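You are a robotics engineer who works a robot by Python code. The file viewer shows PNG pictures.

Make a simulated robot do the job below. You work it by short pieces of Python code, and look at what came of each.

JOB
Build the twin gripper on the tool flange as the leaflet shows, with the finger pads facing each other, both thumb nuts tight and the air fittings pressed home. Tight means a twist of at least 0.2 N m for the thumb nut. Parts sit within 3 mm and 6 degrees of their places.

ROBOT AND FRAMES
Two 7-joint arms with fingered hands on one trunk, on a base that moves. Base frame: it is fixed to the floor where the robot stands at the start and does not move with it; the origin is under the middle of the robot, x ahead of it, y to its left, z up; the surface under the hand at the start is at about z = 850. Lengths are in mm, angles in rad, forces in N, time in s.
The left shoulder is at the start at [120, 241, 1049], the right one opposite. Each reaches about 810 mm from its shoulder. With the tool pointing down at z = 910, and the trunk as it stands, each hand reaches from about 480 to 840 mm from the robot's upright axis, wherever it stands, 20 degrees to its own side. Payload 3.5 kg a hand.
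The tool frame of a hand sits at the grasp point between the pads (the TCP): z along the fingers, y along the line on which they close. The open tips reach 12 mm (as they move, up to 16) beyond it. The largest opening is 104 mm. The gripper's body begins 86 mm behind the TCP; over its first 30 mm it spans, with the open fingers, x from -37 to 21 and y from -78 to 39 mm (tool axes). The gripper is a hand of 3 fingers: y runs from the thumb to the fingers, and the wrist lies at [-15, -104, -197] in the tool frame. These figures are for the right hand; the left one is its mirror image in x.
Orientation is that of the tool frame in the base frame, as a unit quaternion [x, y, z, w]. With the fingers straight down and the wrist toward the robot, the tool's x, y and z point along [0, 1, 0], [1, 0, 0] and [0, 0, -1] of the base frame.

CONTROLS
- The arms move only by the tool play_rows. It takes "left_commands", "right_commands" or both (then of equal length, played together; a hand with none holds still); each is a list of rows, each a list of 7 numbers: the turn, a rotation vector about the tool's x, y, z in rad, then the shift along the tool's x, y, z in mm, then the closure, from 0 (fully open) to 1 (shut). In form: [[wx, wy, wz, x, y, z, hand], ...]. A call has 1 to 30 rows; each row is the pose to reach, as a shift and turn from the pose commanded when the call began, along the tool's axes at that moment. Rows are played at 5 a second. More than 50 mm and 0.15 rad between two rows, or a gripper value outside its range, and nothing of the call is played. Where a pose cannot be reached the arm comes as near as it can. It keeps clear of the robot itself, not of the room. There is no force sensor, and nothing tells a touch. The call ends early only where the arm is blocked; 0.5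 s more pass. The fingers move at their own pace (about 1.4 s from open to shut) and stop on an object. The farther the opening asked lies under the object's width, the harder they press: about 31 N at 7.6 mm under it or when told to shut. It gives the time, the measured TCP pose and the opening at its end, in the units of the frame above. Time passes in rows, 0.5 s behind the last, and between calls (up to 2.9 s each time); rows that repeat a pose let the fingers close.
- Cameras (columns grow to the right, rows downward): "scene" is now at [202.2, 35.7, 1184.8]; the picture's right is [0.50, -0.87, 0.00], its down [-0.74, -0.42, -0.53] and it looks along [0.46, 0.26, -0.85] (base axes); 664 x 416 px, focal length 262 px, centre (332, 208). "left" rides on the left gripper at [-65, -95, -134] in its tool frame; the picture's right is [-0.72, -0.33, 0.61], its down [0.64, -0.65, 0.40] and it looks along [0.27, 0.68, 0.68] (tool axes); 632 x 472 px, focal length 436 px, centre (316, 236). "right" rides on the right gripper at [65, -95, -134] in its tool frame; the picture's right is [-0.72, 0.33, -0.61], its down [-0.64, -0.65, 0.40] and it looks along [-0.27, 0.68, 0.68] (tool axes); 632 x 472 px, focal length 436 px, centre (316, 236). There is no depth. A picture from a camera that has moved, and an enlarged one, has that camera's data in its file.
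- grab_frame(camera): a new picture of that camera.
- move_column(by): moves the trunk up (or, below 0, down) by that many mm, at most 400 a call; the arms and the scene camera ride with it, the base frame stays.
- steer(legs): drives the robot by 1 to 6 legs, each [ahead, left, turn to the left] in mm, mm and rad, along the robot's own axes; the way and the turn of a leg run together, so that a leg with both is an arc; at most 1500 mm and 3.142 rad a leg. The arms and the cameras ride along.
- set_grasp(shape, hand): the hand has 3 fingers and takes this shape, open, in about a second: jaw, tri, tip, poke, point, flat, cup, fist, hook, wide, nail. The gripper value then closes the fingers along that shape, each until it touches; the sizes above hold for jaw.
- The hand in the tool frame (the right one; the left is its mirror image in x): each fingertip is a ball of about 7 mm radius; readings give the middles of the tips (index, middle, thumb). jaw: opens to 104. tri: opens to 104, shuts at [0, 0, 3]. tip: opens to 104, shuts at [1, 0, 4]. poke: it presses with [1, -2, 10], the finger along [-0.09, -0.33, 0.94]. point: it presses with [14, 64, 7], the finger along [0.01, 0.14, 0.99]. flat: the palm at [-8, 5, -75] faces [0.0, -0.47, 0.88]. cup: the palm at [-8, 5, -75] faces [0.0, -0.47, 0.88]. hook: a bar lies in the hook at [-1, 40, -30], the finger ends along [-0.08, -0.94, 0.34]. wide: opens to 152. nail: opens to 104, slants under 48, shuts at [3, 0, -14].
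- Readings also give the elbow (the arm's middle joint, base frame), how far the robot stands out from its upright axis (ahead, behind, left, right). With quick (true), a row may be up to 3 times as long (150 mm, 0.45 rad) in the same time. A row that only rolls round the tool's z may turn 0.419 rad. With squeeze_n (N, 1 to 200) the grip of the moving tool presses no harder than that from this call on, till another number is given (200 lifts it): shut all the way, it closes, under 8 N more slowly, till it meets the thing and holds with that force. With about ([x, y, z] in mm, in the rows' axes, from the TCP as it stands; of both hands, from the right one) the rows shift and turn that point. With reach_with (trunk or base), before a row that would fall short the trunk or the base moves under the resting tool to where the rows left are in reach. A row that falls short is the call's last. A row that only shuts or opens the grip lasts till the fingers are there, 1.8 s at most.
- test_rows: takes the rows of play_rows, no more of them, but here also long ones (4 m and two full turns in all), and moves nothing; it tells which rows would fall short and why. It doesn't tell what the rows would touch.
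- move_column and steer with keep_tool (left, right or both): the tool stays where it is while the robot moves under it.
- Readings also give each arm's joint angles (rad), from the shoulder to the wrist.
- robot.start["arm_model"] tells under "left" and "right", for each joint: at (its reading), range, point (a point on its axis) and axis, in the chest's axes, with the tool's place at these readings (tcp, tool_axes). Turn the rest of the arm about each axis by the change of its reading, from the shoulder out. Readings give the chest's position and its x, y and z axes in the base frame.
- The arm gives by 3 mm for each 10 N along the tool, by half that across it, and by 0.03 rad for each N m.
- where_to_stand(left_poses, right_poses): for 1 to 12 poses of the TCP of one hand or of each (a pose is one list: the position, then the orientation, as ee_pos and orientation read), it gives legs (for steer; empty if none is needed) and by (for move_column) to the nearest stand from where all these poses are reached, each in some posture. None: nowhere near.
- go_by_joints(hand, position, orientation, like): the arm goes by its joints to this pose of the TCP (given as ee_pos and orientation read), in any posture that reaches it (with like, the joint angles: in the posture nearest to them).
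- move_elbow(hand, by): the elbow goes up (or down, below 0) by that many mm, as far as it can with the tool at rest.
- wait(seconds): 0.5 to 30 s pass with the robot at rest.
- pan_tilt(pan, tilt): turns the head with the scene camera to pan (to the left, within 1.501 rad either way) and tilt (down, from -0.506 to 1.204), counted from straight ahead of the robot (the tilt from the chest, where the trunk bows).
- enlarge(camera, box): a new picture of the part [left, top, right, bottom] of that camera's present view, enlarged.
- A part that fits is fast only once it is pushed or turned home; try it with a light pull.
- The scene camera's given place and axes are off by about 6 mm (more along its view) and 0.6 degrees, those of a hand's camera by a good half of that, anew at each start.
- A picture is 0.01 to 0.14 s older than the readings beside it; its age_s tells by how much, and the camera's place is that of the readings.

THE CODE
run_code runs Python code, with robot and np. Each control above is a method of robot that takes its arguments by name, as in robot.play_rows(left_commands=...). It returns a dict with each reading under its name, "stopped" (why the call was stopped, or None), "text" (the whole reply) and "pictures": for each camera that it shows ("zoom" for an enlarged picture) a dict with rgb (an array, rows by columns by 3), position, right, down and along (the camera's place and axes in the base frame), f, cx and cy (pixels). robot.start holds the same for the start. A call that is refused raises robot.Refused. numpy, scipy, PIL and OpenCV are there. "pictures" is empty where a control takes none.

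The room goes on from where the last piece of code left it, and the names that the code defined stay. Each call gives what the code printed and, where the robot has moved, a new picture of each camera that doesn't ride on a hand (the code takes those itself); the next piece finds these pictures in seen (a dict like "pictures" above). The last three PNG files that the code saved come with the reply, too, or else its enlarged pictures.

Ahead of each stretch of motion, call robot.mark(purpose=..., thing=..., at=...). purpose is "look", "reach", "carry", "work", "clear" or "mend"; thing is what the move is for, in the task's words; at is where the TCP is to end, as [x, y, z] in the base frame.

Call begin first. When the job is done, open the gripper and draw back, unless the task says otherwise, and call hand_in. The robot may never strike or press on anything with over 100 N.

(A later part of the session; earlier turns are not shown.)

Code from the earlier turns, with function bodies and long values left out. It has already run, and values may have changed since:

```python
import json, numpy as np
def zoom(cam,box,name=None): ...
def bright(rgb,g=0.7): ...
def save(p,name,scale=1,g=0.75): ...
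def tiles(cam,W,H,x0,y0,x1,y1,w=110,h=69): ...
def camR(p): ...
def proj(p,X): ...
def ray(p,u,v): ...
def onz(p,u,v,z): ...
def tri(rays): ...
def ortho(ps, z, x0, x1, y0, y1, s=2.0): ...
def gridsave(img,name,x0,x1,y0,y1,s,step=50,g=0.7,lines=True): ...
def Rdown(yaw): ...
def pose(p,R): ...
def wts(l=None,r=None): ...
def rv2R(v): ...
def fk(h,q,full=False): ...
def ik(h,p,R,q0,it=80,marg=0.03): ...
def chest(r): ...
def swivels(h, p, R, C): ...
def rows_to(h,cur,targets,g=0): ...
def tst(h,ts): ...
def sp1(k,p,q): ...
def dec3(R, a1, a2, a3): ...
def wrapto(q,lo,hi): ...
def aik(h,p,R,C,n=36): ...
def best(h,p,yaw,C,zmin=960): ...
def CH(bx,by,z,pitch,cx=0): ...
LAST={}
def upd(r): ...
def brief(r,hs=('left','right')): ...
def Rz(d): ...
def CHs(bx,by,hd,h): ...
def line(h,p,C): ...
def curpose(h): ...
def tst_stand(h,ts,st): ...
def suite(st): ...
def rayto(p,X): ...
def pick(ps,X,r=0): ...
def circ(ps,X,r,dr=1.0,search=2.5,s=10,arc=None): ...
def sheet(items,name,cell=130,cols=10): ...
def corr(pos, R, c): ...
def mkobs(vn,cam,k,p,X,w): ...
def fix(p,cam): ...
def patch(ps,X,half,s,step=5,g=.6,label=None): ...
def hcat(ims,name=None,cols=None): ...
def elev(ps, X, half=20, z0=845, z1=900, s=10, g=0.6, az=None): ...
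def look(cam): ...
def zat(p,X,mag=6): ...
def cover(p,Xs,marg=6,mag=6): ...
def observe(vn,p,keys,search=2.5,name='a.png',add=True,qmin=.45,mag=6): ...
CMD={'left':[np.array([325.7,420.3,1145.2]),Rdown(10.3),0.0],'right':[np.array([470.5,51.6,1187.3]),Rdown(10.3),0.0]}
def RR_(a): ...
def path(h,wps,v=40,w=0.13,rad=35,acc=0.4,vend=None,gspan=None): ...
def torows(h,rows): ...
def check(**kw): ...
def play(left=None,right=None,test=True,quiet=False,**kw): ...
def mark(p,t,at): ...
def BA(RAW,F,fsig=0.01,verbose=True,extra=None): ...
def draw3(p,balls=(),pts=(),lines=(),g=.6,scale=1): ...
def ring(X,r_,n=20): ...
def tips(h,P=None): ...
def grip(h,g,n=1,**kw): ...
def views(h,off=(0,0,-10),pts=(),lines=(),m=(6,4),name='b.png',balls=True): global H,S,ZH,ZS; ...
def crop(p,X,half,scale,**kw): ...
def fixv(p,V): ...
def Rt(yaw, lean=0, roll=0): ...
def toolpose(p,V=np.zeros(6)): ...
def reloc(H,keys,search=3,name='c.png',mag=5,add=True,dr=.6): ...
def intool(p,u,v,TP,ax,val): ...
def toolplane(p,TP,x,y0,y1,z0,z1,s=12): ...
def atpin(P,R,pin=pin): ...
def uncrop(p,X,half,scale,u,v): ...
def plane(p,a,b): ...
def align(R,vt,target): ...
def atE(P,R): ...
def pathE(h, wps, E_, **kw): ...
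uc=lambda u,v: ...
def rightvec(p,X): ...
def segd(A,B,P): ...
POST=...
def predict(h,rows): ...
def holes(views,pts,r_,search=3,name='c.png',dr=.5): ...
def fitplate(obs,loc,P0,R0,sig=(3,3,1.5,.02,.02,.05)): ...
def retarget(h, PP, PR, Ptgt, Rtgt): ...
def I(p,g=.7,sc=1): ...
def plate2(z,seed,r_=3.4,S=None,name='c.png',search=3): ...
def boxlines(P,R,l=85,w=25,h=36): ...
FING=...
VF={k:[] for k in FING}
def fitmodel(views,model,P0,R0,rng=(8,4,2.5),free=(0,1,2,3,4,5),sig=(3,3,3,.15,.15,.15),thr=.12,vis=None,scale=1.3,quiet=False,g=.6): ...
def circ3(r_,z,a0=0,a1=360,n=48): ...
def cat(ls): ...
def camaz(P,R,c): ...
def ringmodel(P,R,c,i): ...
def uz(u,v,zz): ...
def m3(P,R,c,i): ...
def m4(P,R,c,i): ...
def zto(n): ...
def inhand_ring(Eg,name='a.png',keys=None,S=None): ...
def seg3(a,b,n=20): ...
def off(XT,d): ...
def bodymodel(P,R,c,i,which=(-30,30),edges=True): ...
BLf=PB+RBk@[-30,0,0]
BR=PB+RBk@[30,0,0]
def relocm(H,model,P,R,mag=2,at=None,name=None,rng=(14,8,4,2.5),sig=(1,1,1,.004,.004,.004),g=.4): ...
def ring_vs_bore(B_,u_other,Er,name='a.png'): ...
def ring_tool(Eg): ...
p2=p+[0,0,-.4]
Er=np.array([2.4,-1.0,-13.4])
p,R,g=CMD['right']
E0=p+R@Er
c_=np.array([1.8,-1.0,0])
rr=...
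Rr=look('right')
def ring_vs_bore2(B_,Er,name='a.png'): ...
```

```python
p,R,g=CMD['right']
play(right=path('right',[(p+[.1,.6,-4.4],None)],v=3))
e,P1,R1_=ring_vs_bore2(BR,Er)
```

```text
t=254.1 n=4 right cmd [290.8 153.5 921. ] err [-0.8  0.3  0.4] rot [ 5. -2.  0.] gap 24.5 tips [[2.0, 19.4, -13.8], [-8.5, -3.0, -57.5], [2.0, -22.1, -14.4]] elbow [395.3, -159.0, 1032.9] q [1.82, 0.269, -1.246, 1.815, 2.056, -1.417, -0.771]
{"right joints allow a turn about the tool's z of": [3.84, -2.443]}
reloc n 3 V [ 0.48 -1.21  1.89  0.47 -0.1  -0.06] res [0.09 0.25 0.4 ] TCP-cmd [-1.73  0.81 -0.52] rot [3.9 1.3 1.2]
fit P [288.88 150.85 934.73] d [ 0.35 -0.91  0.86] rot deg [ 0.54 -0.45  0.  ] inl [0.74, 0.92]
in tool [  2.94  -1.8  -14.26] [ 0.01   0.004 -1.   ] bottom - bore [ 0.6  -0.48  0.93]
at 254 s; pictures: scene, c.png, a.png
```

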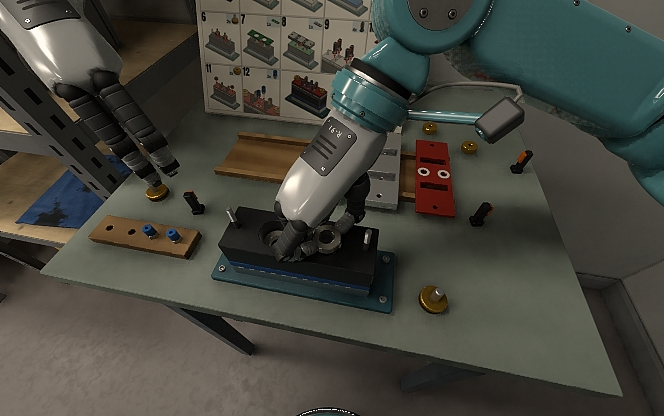

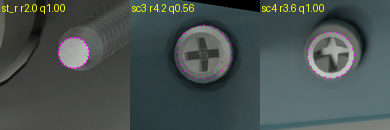

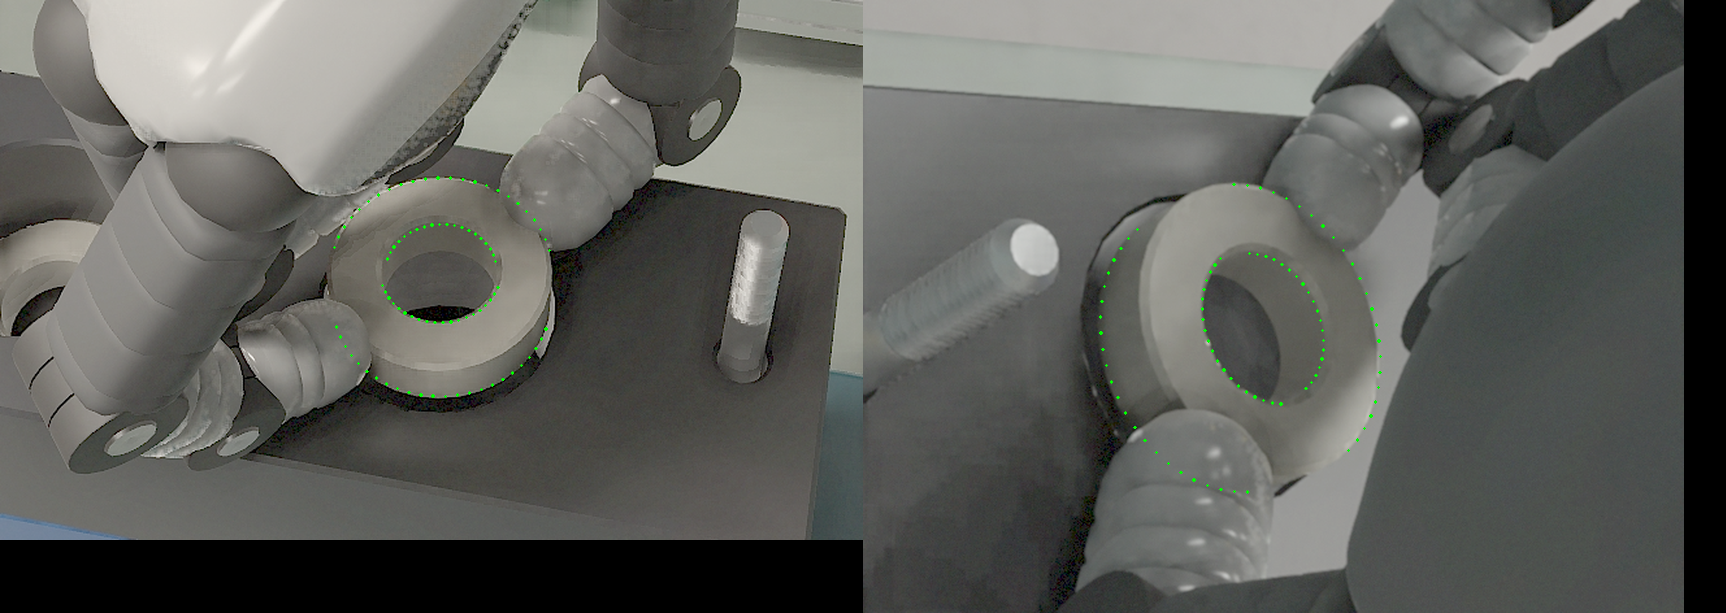

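```python
p,R,g=CMD['right'];p2=p+[-.6,.5,-.5]
play(right=[(p2,R,1),(p2,R,1)],test=False,quiet=True)
mark('clear','white ring',p+[0,0,55])
play(right=[(p2,R,.62),(p2,R,.62)],test=False)
S=look('scene');Rr=look('right');V,TP=reloc(Rr,['st_r','sc3','sc4'],search=4,name=None)
pts=ring(BR*[1,1,0]+[0,0,906],15.3,40)+ring(BR*[1,1,0]+[0,0,906],8.3,24)
hcat([draw3(zat(S,BR,6),pts=pts,g=.4,scale=1.3),draw3(fixv(zat(Rr,BR,3),V),pts=pts,g=.4,scale=1.3)],'a.png')
```

```text
{"right joints allow a turn about the tool's z of": [3.84, -2.443]}
t=256.0 n=2 right cmd [290.2 154.  920.5] err [-0.1  1.4  0.8] rot [ 5. -2.  0.] gap 40.8 tips [[0.3, 27.7, -14.0], [-9.4, -3.8, -47.7], [1.2, -27.4, -15.0]] elbow [398.3, -156.9, 1031.2] q [1.82, 0.267, -1.246, 1.813, 2.056, -1.417, -0.771]
{"right joints allow a turn about the tool's z of": [3.84, -2.443]}
reloc n 3 V [-0.09 -1.32  2.24  0.55 -0.14  0.15] res [0.11 0.34 0.3 ] TCP-cmd [-1.46  1.25 -0.02] rot [2.9 0.1 0.9]
at 256 s; pictures: scene, a.png
```

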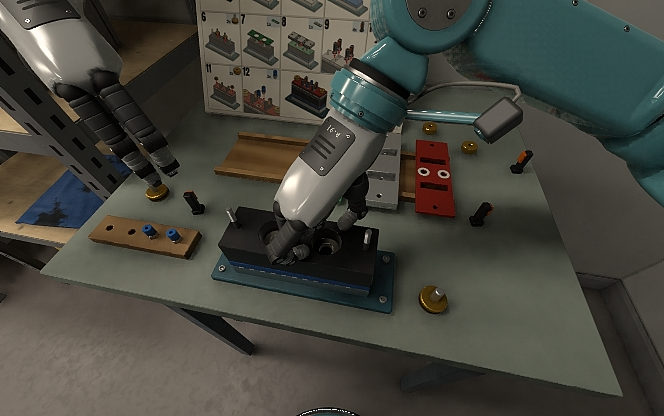

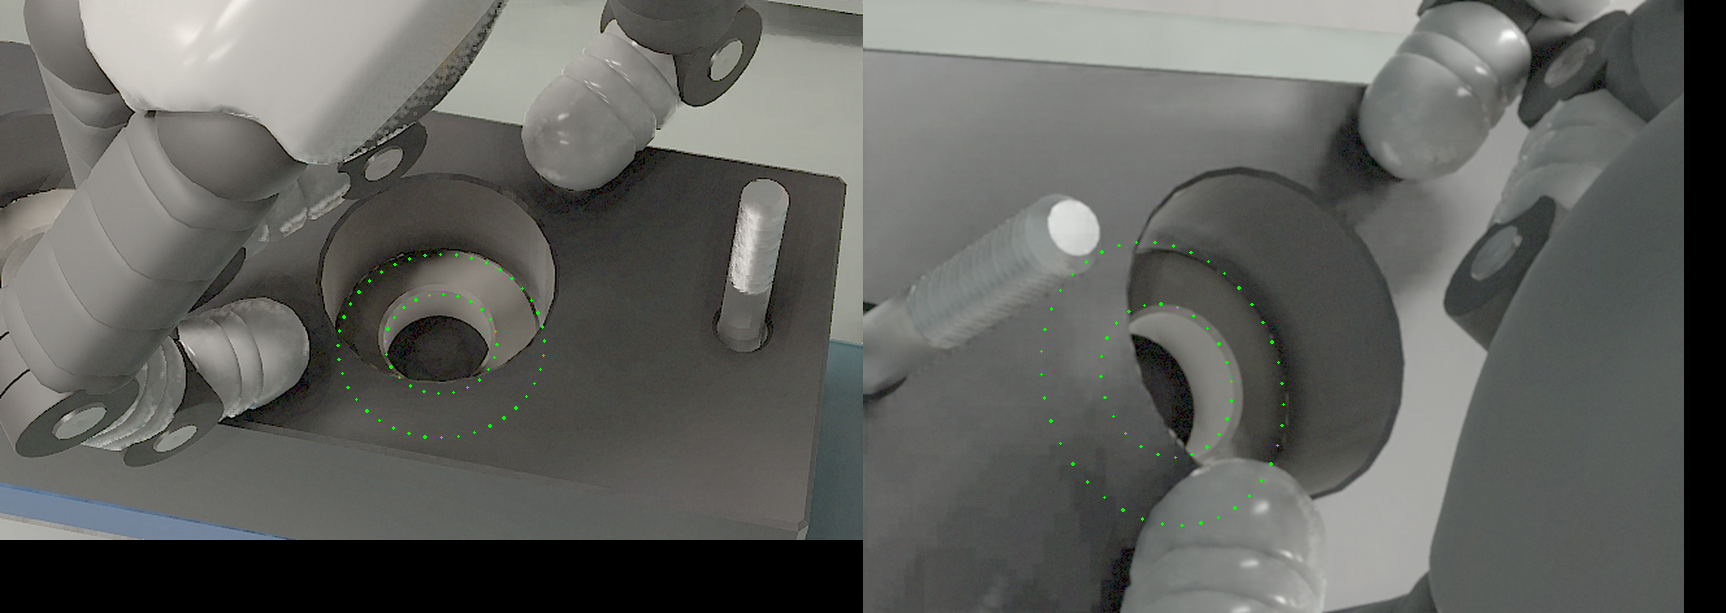

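```python
PI1=np.array([337.0,456.9,881.5]);PI2=np.array([288.2,18.7,881.5])
p,R,g=CMD['right']
rr=path('right',[(p+[0,0,55],None,.6),(PI2+[0,40,90],145),(PI2+[0,0,50],145)],v=40,rad=30)
predict('right',rr);print(check(right=rr+[(PI2,Rdown(145),.6)]))
for yw in (-20,-30,-40):
    rl=path('left',[([310,395,985],yw-20),(PI1+[0,0,50],yw)],v=40,rad=30)
    predict('left',rl+[(PI1,Rdown(yw),.5)]);print(yw,len(rl),check(left=rl+[(PI1,Rdown(yw),.5)]))
print(POST.min(0),POST.max(0))
```

```text
min clear post/leaflet/stud, elbow z [ 382.  232.   48. 1021.] end q [ 1.75  0.69 -1.1   2.14  2.2  -1.52 -0.81] elbow [ 370. -287. 1021.]
['every row is in reach']
min clear post/leaflet/stud, elbow z [  34.  234.  150. 1042.] end q [ 2.    1.55 -1.55  2.23  1.56 -1.05  0.17] elbow [ -12.  614. 1042.]
-20 15 ['every row is in reach']
min clear post/leaflet/stud, elbow z [  31.  231.  151. 1043.] end q [ 1.98  1.54 -1.54  2.16  1.71 -1.05 -0.09] elbow [  -8.  615. 1043.]
-30 14 ['every row is in reach']
min clear post/leaflet/stud, elbow z [  13.  227.  151. 1043.] end q [ 1.96  1.51 -1.52  2.08  1.85 -1.08 -0.35] elbow [1.000e+00 6.150e+02 1.043e+03]
-40 13 ['every row is in reach']
[322. 570. 850.] [ 780.  612. 1490.]
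at 256 s; pictures: scene
```

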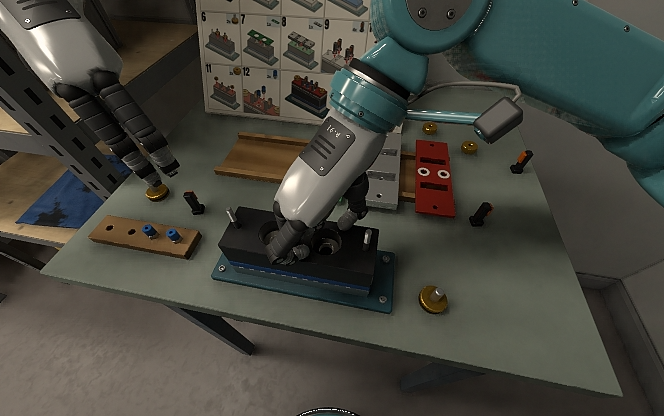

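```python
def seq(h,*legs,**kw):
    c=CMD[h];rows=[]
    try:
        for wps in legs:
            r_=path(h,wps,**kw);rows+=r_;CMD[h]=list(r_[-1])
    finally: CMD[h]=c
    return rows
for yw in (-28,):
    rl=seq('left',[([310,395,985],yw-22),(PI1+[0,0,50],yw),(PI1,yw)],[(PI1+[0,0,60],yw),([315,390,985],-55),([300,300,1010],-120),(BLf+[0,0,80],-165),(BLf+[0,0,17],-165)],v=40,rad=30)
    predict('left',rl);print(yw,len(rl),check(left=rl))
C=chest(LAST)
for yw,ln in((-28,0),(-45,-10),(-60,-20)):
  r=sorted([x for x in aik('left',PI1,Rt(yw,ln),C,36) if x[1][5]<0 and x[1][1]<1.57 and x[2][1]>480],key=lambda x:x[2][2])
  print(yw,ln)
  for x in r: print('  ',round(x[0],2),x[1].round(2),x[2].round(0))
```

```text
min clear post/leaflet/stud, elbow z [  32.  222.   61. 1043.] end q [ 1.95  0.45 -1.33  1.82  2.38 -1.82 -1.49] elbow [ 268.  466. 1068.]
-28 39 ['every row is in reach']
-28 0
   0.14 [ 0.72  0.8   0.21  2.17  1.3  -1.86 -0.1 ] [ 78. 549. 861.]
   0.3 [ 0.68  0.95  0.15  2.17  1.38 -1.71 -0.07] [ 54. 572. 888.]
   0.34 [ 0.65  1.09  0.08  2.17  1.45 -1.55 -0.04] [ 33. 590. 919.]
   0.34 [ 0.63  1.24  0.01  2.17  1.52 -1.39 -0.03] [ 15. 604. 955.]
   0.34 [ 0.66  1.39 -0.11  2.17  1.59 -1.23 -0.03] [  2. 612. 994.]
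   0.34 [ 1.28  1.53 -0.82  2.17  1.67 -1.07 -0.04] [  -8.  615. 1035.]
-45 -10
   0.0 [ 0.76  0.65  0.27  2.18  1.26 -2.   -0.47] [103. 522. 840.]
   0.16 [ 0.72  0.8   0.21  2.18  1.35 -1.85 -0.42] [ 76. 549. 861.]
   0.32 [ 0.67  0.95  0.15  2.18  1.42 -1.69 -0.39] [ 52. 572. 887.]
   0.33 [ 0.64  1.09  0.09  2.18  1.5  -1.53 -0.38] [ 31. 590. 919.]
   0.33 [ 0.61  1.24  0.03  2.18  1.57 -1.37 -0.37] [ 14. 604. 955.]
   0.33 [ 0.63  1.39 -0.08  2.18  1.64 -1.21 -0.37] [ -0. 612. 994.]
   0.33 [ 1.2   1.54 -0.74  2.18  1.72 -1.06 -0.39] [  -9.  615. 1035.]
-60 -20
   0.04 [ 0.71  0.65  0.32  2.21  1.33 -1.97 -0.77] [ 93. 520. 833.]
   0.2 [ 0.65  0.79  0.27  2.21  1.4  -1.81 -0.74] [ 66. 546. 853.]
   0.3 [ 0.6   0.94  0.23  2.21  1.48 -1.65 -0.72] [ 41. 569. 880.]
   0.3 [ 0.54  1.08  0.19  2.21  1.54 -1.49 -0.71] [ 19. 588. 911.]
   0.3 [ 0.47  1.23  0.16  2.21  1.61 -1.33 -0.71] [  1. 601. 948.]
   0.3 [ 0.38  1.38  0.16  2.21  1.68 -1.17 -0.72] [-13. 610. 987.]
   0.3 [-0.02  1.53  0.48  2.21  1.77 -1.01 -0.75] [ -22.  613. 1029.]
at 256 s; pictures: scene
```

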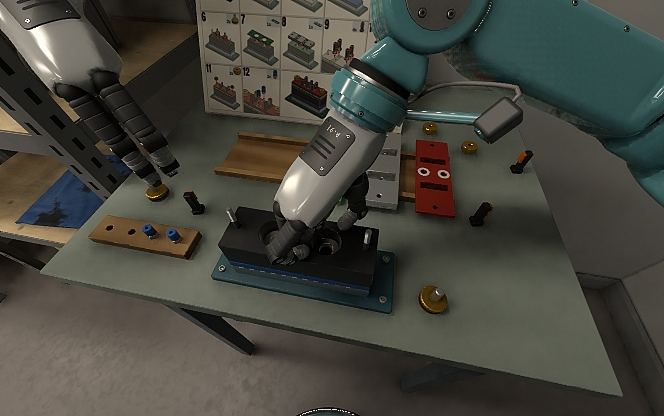

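```python
YL=-32
rl=path('left',[([310,395,985],YL-22),(PI1+[0,0,55],YL)],v=40,rad=30)
rr=path('right',[(p+[0,0,55],None,.6),(PI2+[0,40,90],145),(PI2+[0,0,55],145)],v=40,rad=30)
mark('reach','piston',PI2)
play(left=rl,right=rr,squeeze_n=200)
for h in('right','left'): upd(robot.set_grasp(shape='tip',hand=h));CMD[h][2]=0
GL=np.array([-0.9,-2.0,5.]);GR=np.array([0.7,-1.0,4.])
play(left=path('left',[(PI1-Rdown(YL)@GL*[1,1,0]+[0,0,22],None,.72)],v=25),right=path('right',[(PI2-Rdown(145)@GR*[1,1,0]+[0,0,22],None,.72)],v=25))
S=look('scene');Rr=look('right');L=look('left')
hcat([I(L),I(Rr)],'a.png')
hcat([I(zat(S,PI1,5)),I(zat(S,PI2,5))],'b.png')
```

```text
t=259.2 n=14 left cmd [337.  456.9 936.5] err [ 0.   1.1 -1.4] rot [-3.  1.  3.] gap 74.2 tips [[-7.2, 43.6, 4.0], [11.5, 43.0, 4.3], [-0.5, -44.0, 2.7]] elbow [5.0, 615.2, 1052.9] q [2.014, 1.494, -1.395, 2.091, 1.822, -1.203, -0.115]
t=259.2 n=14 right cmd [288.2  18.7 936.5] err [0.5 1.1 1.1] rot [ 5. -2.  0.] gap 41.6 tips [[0.3, 27.7, -14.0], [-9.4, -3.8, -47.7], [2.0, -28.5, -14.9]] elbow [369.1, -287.1, 1025.3] q [1.759, 0.695, -1.098, 2.131, 2.215, -1.524, -0.82]
{"left joints allow a turn about the tool's z of": [2.967, -2.967], "right joints allow a turn about the tool's z of": [1.047, -2.618]}
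t=263.2 n=8 left cmd [339.2 456.6 903.5] err [ 1.1  1.2 -0.6] rot [-3.  1.  3.] gap 27.6 tips [[-1.0, 14.0, 1.9], [8.8, -3.5, -48.2], [-0.7, -18.1, 1.0]] elbow [-3.2, 613.9, 1044.7] q [1.943, 1.511, -1.433, 2.114, 1.773, -1.11, -0.134]
t=263.2 n=8 right cmd [287.8  19.8 903.5] err [0.6 0.5 1.1] rot [ 5. -2.  0.] gap 28.1 tips [[0.2, 16.8, 2.7], [-9.4, -3.8, -47.7], [0.8, -18.6, 2.3]] elbow [364.1, -292.8, 1007.2] q [1.682, 0.709, -1.134, 2.161, 2.131, -1.491, -0.853]
{"left joints allow a turn about the tool's z of": [2.967, -2.793], "right joints allow a turn about the tool's z of": [0.873, -2.618]}
at 263 s; pictures: scene, a.png, b.png
```

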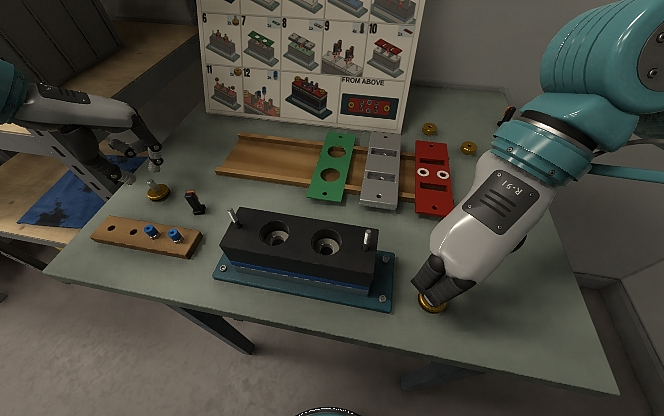

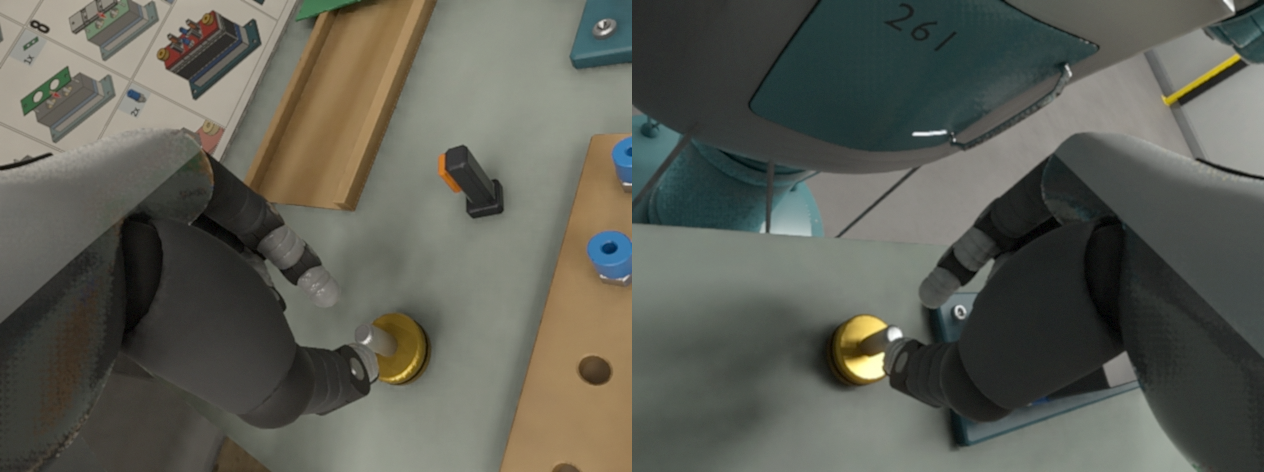

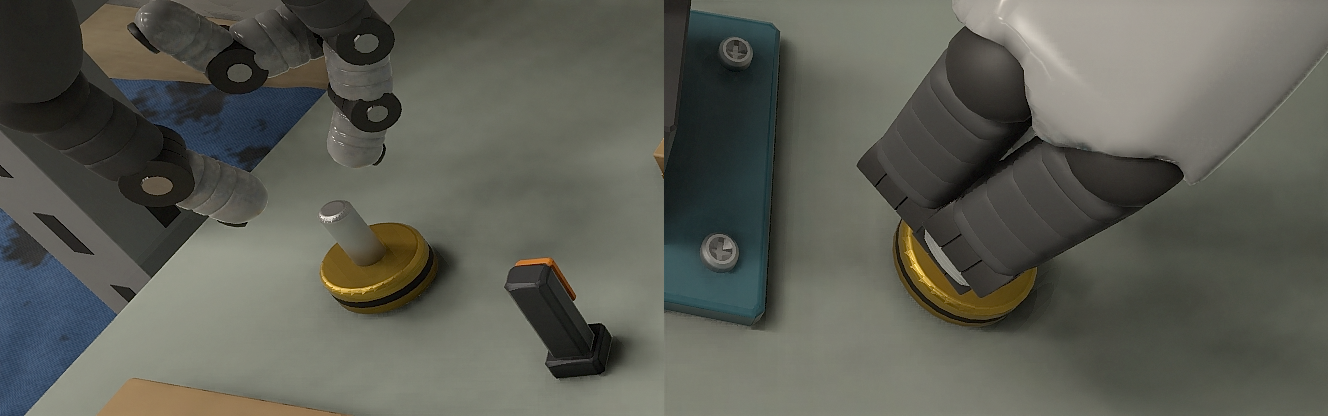

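```python
def sil_cyl(P,R,c,r_,z0_,z1_,n=10):
    a=np.radians(camaz(P,R,c));d=np.linalg.norm((R.T@(c-P))[:2]);b=np.arccos(min(r_/d,1))
    return [seg3([r_*np.cos(a+s*b),r_*np.sin(a+s*b),z0_],[r_*np.cos(a+s*b),r_*np.sin(a+s*b),z1_],n) for s in(-1,1)]
PM=dict(R=15.6,h=10.8,r=4.9,top=32.6)
def pistmodel(P,R,c,i,top=True):
    a=camaz(P,R,c);m=PM
    L=[circ3(m['R']-.4,m['h']-.6,a+100,a+260,24),circ3(m['R']-.1,1.0,a-70,a+70,24)]+sil_cyl(P,R,c,m['r'],12,30,12)
    if top: L+=[circ3(m['r']-.6,m['top']-.6,a+100,a+260,10)]
    return cat(L)
VL,TPL=reloc(L,['sc2','sc1','ft1','h2','h1'],search=4)
VF['A'].append(fixv(zat(L,FING['A'],4),VL))
b1=np.r_[PI1[:2],848.7];b2=np.r_[PI2[:2],848.7]
vs=[zat(S,b1+[0,0,15],6),fixv(zat(L,b1+[0,0,15],4),VL)]
Pq,Rq=fitmodel(vs,pistmodel,b1,np.eye(3),free=(0,1,2),rng=(8,4,2.5),vis='a.png',scale=1.4)
print('left: rod in tool',TPL[1].T@(Pq+[0,0,26.5]-TPL[0]))
VR,TPR=reloc(Rr,['sc4'],search=4,name=None)
vs=[zat(S,b2+[0,0,15],6),fixv(zat(Rr,b2+[0,0,15],4),VR)]
Pq2,Rq=fitmodel(vs,pistmodel,b2,np.eye(3),free=(0,1),rng=(8,4,2.5),vis='b.png',scale=1.4)
print('right: rod in tool',TPR[1].T@(Pq2+[0,0,26.5]-TPR[0]))
```

```text
reloc n 2 V [-0.99  0.83  0.57 -0.07 -0.17  0.12] res [0.03 0.04] TCP-cmd [ 0.88  1.18 -0.64] rot [-1.6  1.   0.2]
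fit P [337.11 456.98 849.1 ] d [0.11 0.08 0.4 ] rot deg [0. 0. 0.] inl [0.63, 0.76]
left: rod in tool [-2.18647375 -2.06592166 27.2660767 ]
reloc n 1 V [-0.17 -1.35  0.19  0.26 -0.04 -0.  ] res [0.04] TCP-cmd [-1.09  0.54  0.58] rot [2.3 0.3 1. ]
fit P [288.36  18.26 848.7 ] d [ 0.16 -0.44  0.  ] rot deg [0. 0. 0.] inl [0.26, 0.74]
right: rod in tool [ 0.83916136 -2.63121861 28.87583332]
at 263 s; pictures: c.png, a.png, b.png
```

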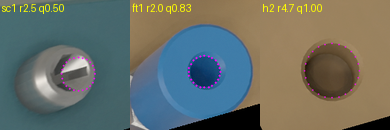

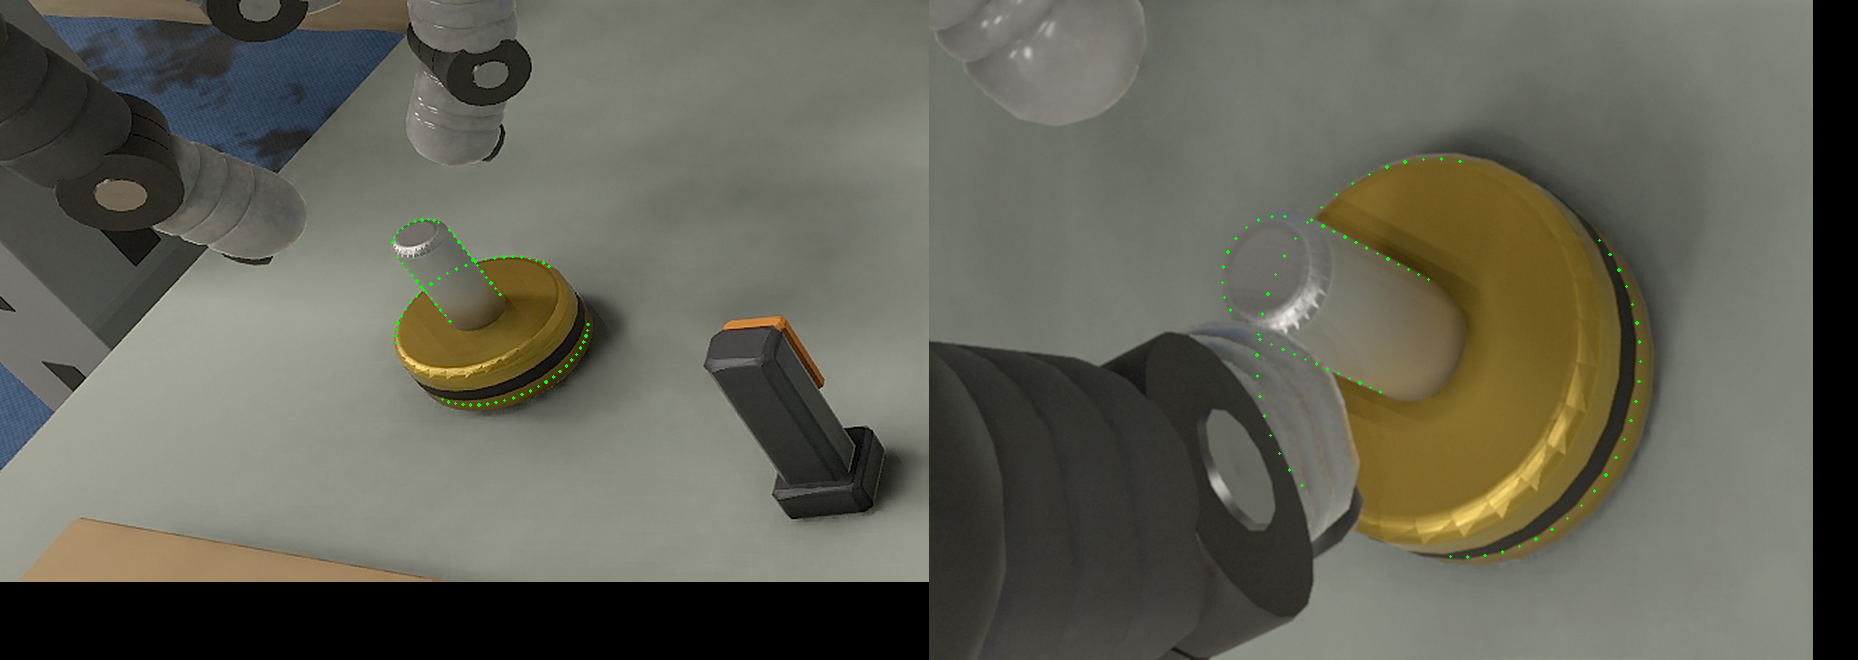

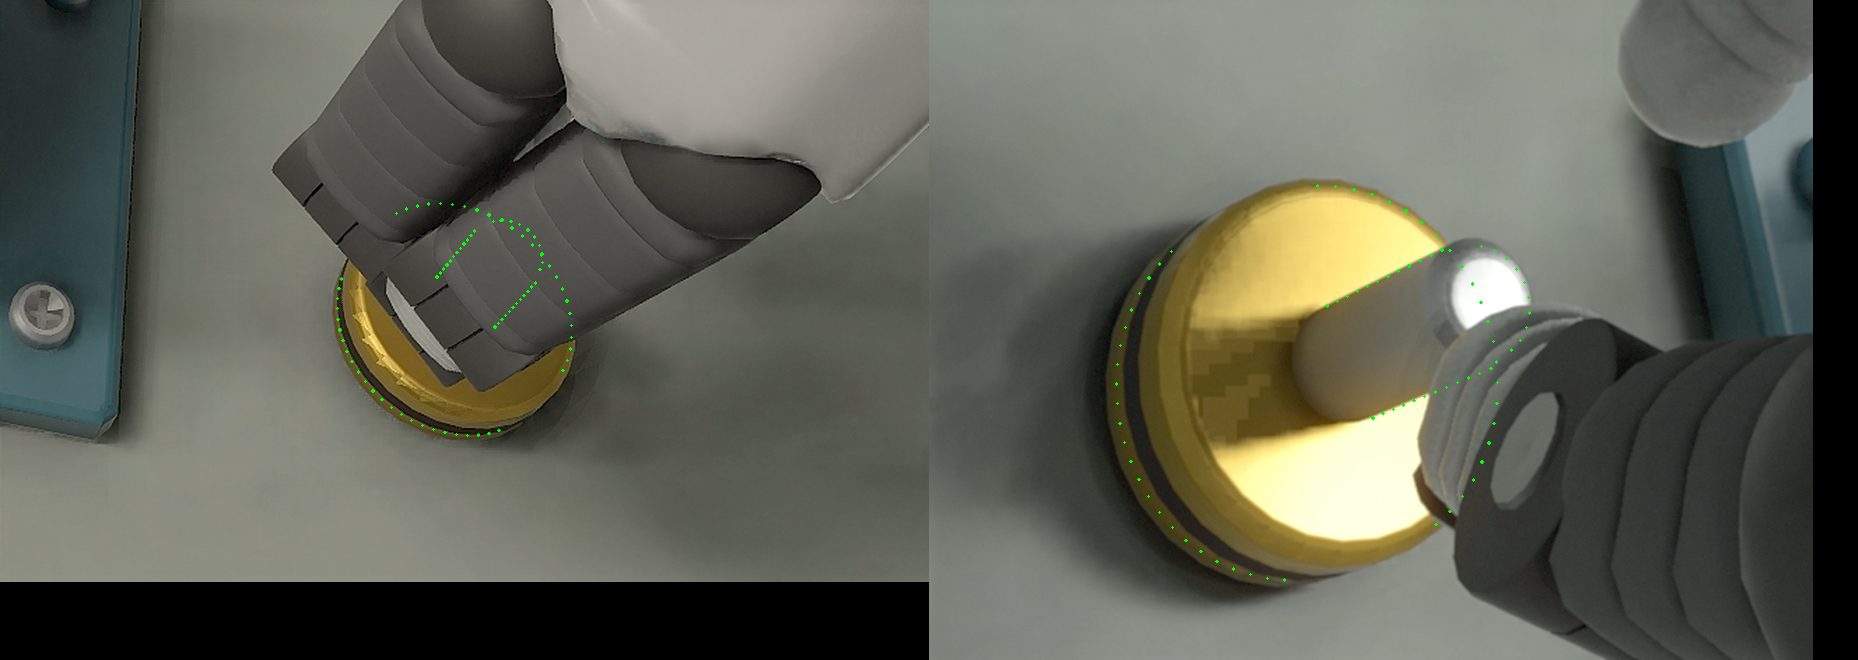

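```python
def pistmodel(P,R,c,i,top=True):
    a=camaz(P,R,c);m=PM
    L=[circ3(15.55,10.2,a+100,a+260,24),circ3(15.6,0.35,a-70,a+70,24)]+sil_cyl(P,R,c,m['r'],12,30,12)
    if top: L+=[circ3(4.6,32.2,a+100,a+260,10)]
    return cat(L)
Pq2,Rq=fitmodel(vs,pistmodel,b2,np.eye(3),free=(0,1),rng=(6,3,2))
eR=TPR[1].T@(Pq2+[0,0,26.5]-TPR[0]);eL=TPL[1].T@(np.r_[Pq[:2],875.2]-TPL[0]);print(eL,eR)
dl=CMD['left'][1]@(eL-[-1.0,-2.1,4.5]);dr=CMD['right'][1]@(eR-[.8,-1.,4.]);print(dl,dr)
pl=CMD['left'][0];pr=CMD['right'][0]
play(left=path('left',[(pl+dl*[1,1,.4],None),(pl+dl,None,.78)],v=9,rad=3,vend=2),right=path('right',[(pr+dr*[1,1,.4],None),(pr+dr,None,.78)],v=9,rad=3,vend=2))
def pist_in_hand(h,b,keys,free=(0,1),S=None,name='a.png',R0=np.eye(3)):
    H=look(h);V=np.zeros(6);TP=toolpose(H)
    if keys: V,TP=reloc(H,keys,search=4,name=None)
    vs=[fixv(zat(H,b+[0,0,14],3.3),V)]+([zat(S,b+[0,0,14],6)] if S is not None else [])
    P,R=fitmodel(vs,pistmodel,b,R0,free=free,rng=(10,5,2.5),vis=name,scale=1.2,sig=(3,3,2,.1,.1,.1))
    print(h,'grip point in tool',(TP[1].T@(P+26.5*R[:,2]-TP[0])).round(2),'axis',(TP[1].T@R[:,2]).round(3));return P,R,TP
pist_in_hand('left',np.r_[Pq[:2],848.7],['ft1','h2','h1']);pist_in_hand('right',Pq2,['sc4'],name='b.png');
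```

```text
fit P [288.51  17.9  848.7 ] d [ 0.31 -0.8   0.  ] rot deg [0. 0. 0.] inl [0.28, 0.78]
[-2.18572035 -2.06591609 27.6619386 ] [ 1.04506986 -2.96476223 28.87494367]
[ -0.59943126  -1.02360961 -23.1619386 ] [  1.4688727   -1.32769079 -24.87494367]
t=264.9 n=6 left cmd [338.6 455.6 880.3] err [-0.1  2.4 -2.2] rot [-3.  1.  3.] gap 20.9 tips [[-0.1, 19.1, 4.3], [9.0, -3.8, -47.0], [0.5, -19.6, 3.0]] elbow [-5.7, 616.0, 1041.7] q [1.89, 1.525, -1.463, 2.133, 1.731, -1.04, -0.143]
t=264.9 n=6 right cmd [289.3  18.5 878.6] err [1.2 1.4 0.8] rot [ 5. -2.  0.] gap 21.9 tips [[1.5, 19.1, 3.7], [-9.3, -3.8, -46.4], [0.6, -19.8, 3.0]] elbow [361.3, -294.9, 993.1] q [1.623, 0.724, -1.161, 2.175, 2.07, -1.468, -0.887]
{"left joints allow a turn about the tool's z of": [3.142, -2.967], "right joints allow a turn about the tool's z of": [0.873, -2.793]}
reloc n 2 V [-0.48 -0.24  0.16  0.04 -0.07  0.01] res [0.02 0.03] TCP-cmd [ 0.89  1.28 -1.89] rot [-3.2  0.2  0.3]
fit P [338.17 456.86 848.7 ] d [ 1.05 -0.12  0.  ] rot deg [0. 0. 0.] inl [0.55]
left grip point in tool [-0.68 -1.11  3.25] axis [-0.003  0.002 -1.   ]
Traceback (most recent call last):
  File "code160", line 14, in pist_in_hand
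    if keys: V,TP=reloc(H,keys,search=4,name=None)
                  ~~~~~^^^^^^^^^^^^^^^^^^^^^^^^^^^
  File "code45", line 16, in reloc
    o=least_squares(lambda V:np.r_[rep(V).ravel()/.15,V/np.array([.8]*3+[.8]*3)],np.zeros(6),loss='soft_l1',f_scale=2)
  File "code45", line 16, in <lambda>
    o=least_squares(lambda V:np.r_[rep(V).ravel()/.15,V/np.array([.8]*3+[.8]*3)],np.zeros(6),loss='soft_l1',f_scale=2)
                                   ~~~^^^
  File "code45", line 15, in rep
    q=fixv(H,V);d=(X-q['position'])@camR(q).T;return (d[:,:2]/d[:,2:]-N)*d[:,2:]
                   ~^~~~~~~~~~~~~~
ValueError: operands could not be broadcast together with shapes (0,) (3,)
at 265 s; pictures: scene, a.png
```

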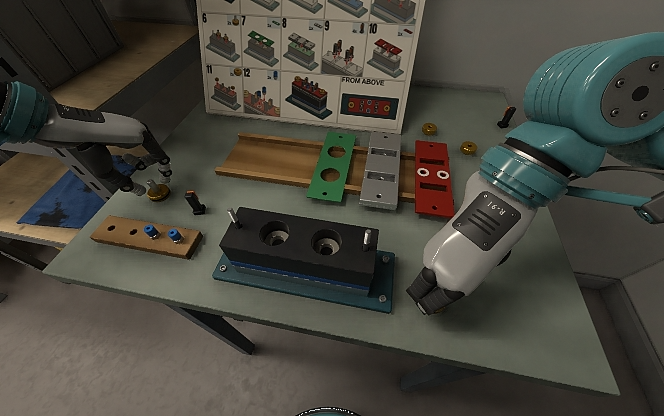

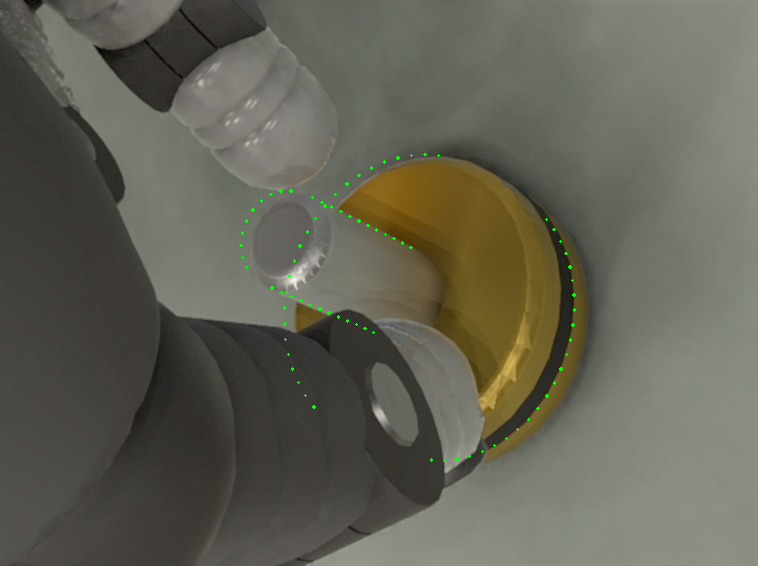

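```python
S=look('scene');zp=zat(S,b1+[0,0,15],6)
im=elev([zp],np.r_[337.05,456.95,0]+15.6*np.r_[(S['position']-PI1)[:2]/np.linalg.norm((S['position']-PI1)[:2]),860/15.6],half=12,z0=844,z1=864,s=25);im.save('c.png')
def pistmodel(P,R,c,i,top=True):
    a=camaz(P,R,c);m=PM
    L=[circ3(15.55,10.2,a+100,a+260,24),circ3(15.7,3.6,a-60,a+60,16),circ3(15.7,6.4,a-60,a+60,16)]+sil_cyl(P,R,c,m['r'],12,30,12)
    if top: L+=[circ3(4.6,32.2,a+100,a+260,10)]
    return cat(L)
fitmodel([zp],pistmodel,b1,np.eye(3),free=(0,1),rng=(3,2),vis='a.png',scale=2)
pist_in_hand('right',Pq2,None,name='b.png');
```

```text
fit P [336.87 456.64 848.7 ] d [-0.13 -0.26  0.  ] rot deg [0. 0. 0.] inl [0.88]
fit P [289.25  17.52 848.7 ] d [ 0.73 -0.38  0.  ] rot deg [0. 0. 0.] inl [0.88]
right grip point in tool [ 0.83 -1.45  3.54] axis [-0.002  0.005 -1.   ]
at 265 s; pictures: c.png, a.png, b.png
```

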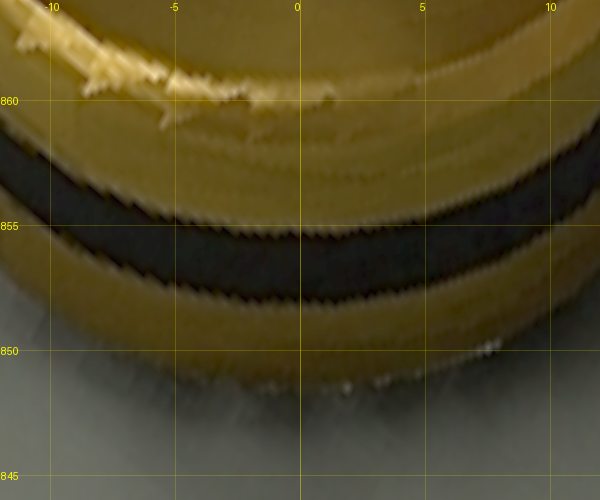

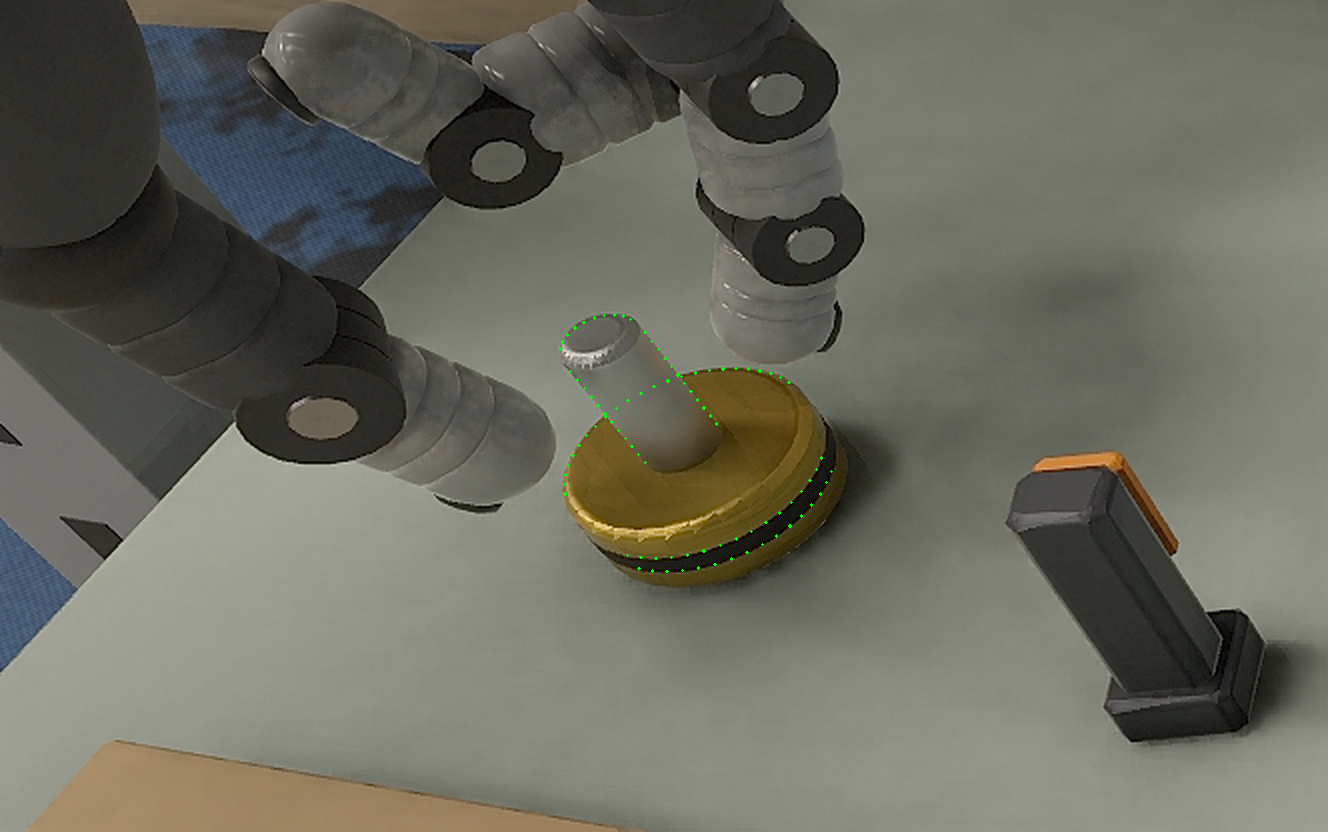

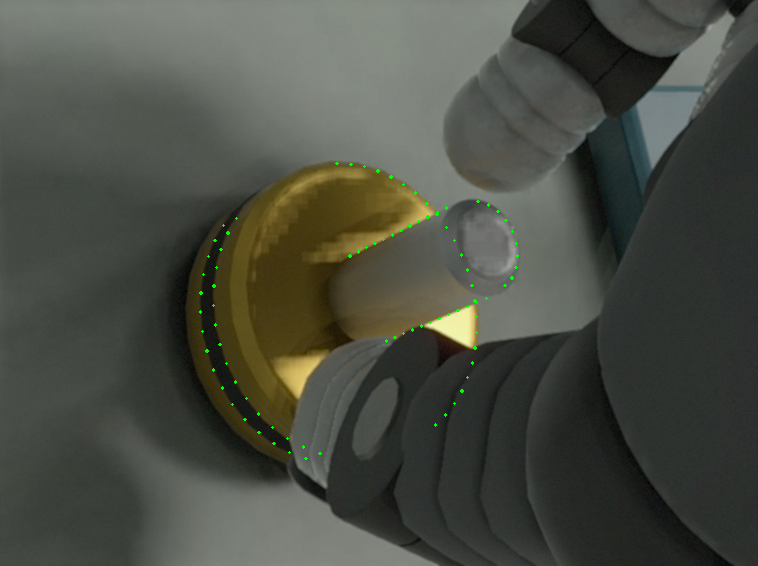

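```python
def pistmodel(P,R,c,i,top=True):
    a=camaz(P,R,c);m=PM
    L=[circ3(15.55,10.2,a+100,a+260,24),circ3(15.65,3.25,a-60,a+60,16),circ3(15.65,6.05,a-60,a+60,16)]+sil_cyl(P,R,c,m['r'],12,30,12)
    if top: L+=[circ3(4.6,32.2,a+100,a+260,10)]
    return cat(L)
pl,Rl,_=CMD['left'];pr,Rr_,_=CMD['right']
play(left=[(pl,Rl,1)]*4,right=[(pr,Rr_,1)]*4,test=False,squeeze_n=6)
mark('carry','piston',BR+[0,0,17])
play(left=path('left',[(pl+[0,0,22],None)],v=8),right=path('right',[(pr+[0,0,22],None)],v=8))
S=look('scene')
PL,RL,TPL=pist_in_hand('left',b1+[0,0,22],['ft1','h2','h1'],free=(0,1,2,3,4),S=S)
PR_,RR2,TPR=pist_in_hand('right',np.array([289.2,17.5,870.7]),None,free=(0,1,2,3,4),name='b.png')
```

```text
t=267.0 n=4 left cmd [338.6 455.6 880.3] err [-0.1  2.3 -2.2] rot [-3.  1.  3.] gap 3.9 tips [[-1.2, 9.7, 4.3], [8.1, -3.2, -57.5], [0.1, -9.3, 3.5]] elbow [-5.7, 616.0, 1041.7] q [1.89, 1.525, -1.463, 2.133, 1.731, -1.04, -0.143]
t=267.0 n=4 right cmd [289.3  18.5 878.6] err [1.2 1.3 0.8] rot [ 5. -2.  0.] gap 5.6 tips [[2.4, 10.4, 4.0], [-9.0, -2.6, -56.8], [0.3, -10.1, 2.4]] elbow [361.3, -294.9, 993.1] q [1.623, 0.724, -1.161, 2.176, 2.07, -1.468, -0.887]
{"left joints allow a turn about the tool's z of": [3.142, -2.967], "right joints allow a turn about the tool's z of": [0.873, -2.793]}
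t=268.4 n=5 left cmd [338.6 455.6 902.3] err [0.1 0.8 1.1] rot [-3.  1.  3.] gap 3.6 tips [[-1.2, 9.7, 4.3], [8.0, -2.3, -59.1], [0.1, -9.3, 3.5]] elbow [-4.1, 614.8, 1047.6] q [1.923, 1.513, -1.417, 2.122, 1.768, -1.107, -0.131]
t=268.4 n=5 right cmd [289.3  18.5 900.6] err [0.1 0.5 0.6] rot [ 5. -2.  0.] gap 5.6 tips [[2.4, 10.4, 4.0], [-8.7, -3.6, -58.3], [0.3, -10.1, 2.4]] elbow [362.6, -293.4, 1002.2] q [1.667, 0.712, -1.126, 2.162, 2.122, -1.496, -0.857]
{"left joints allow a turn about the tool's z of": [2.967, -2.793], "right joints allow a turn about the tool's z of": [0.873, -2.618]}
reloc n 2 V [-0.19  1.    0.49 -0.08 -0.07  0.09] res [0.08 0.05] TCP-cmd [ 0.71  1.34 -0.67] rot [-2.8 -0.1  0. ]
fit P [336.17 456.84 871.03] d [-0.83 -0.06  0.33] rot deg [0.33 2.42 0.  ] inl [0.69, 0.66]
left grip point in tool [-1.24 -1.58  4.16] axis [ 0.015  0.04  -0.999]
fit P [290.26  17.96 872.05] d [1.06 0.46 1.35] rot deg [-0.91 -1.72  0.  ] inl [0.8]
right grip point in tool [ 1.57 -0.24  2.83] axis [ 0.002  0.037 -0.999]
at 268 s; pictures: scene, a.png, b.png
```

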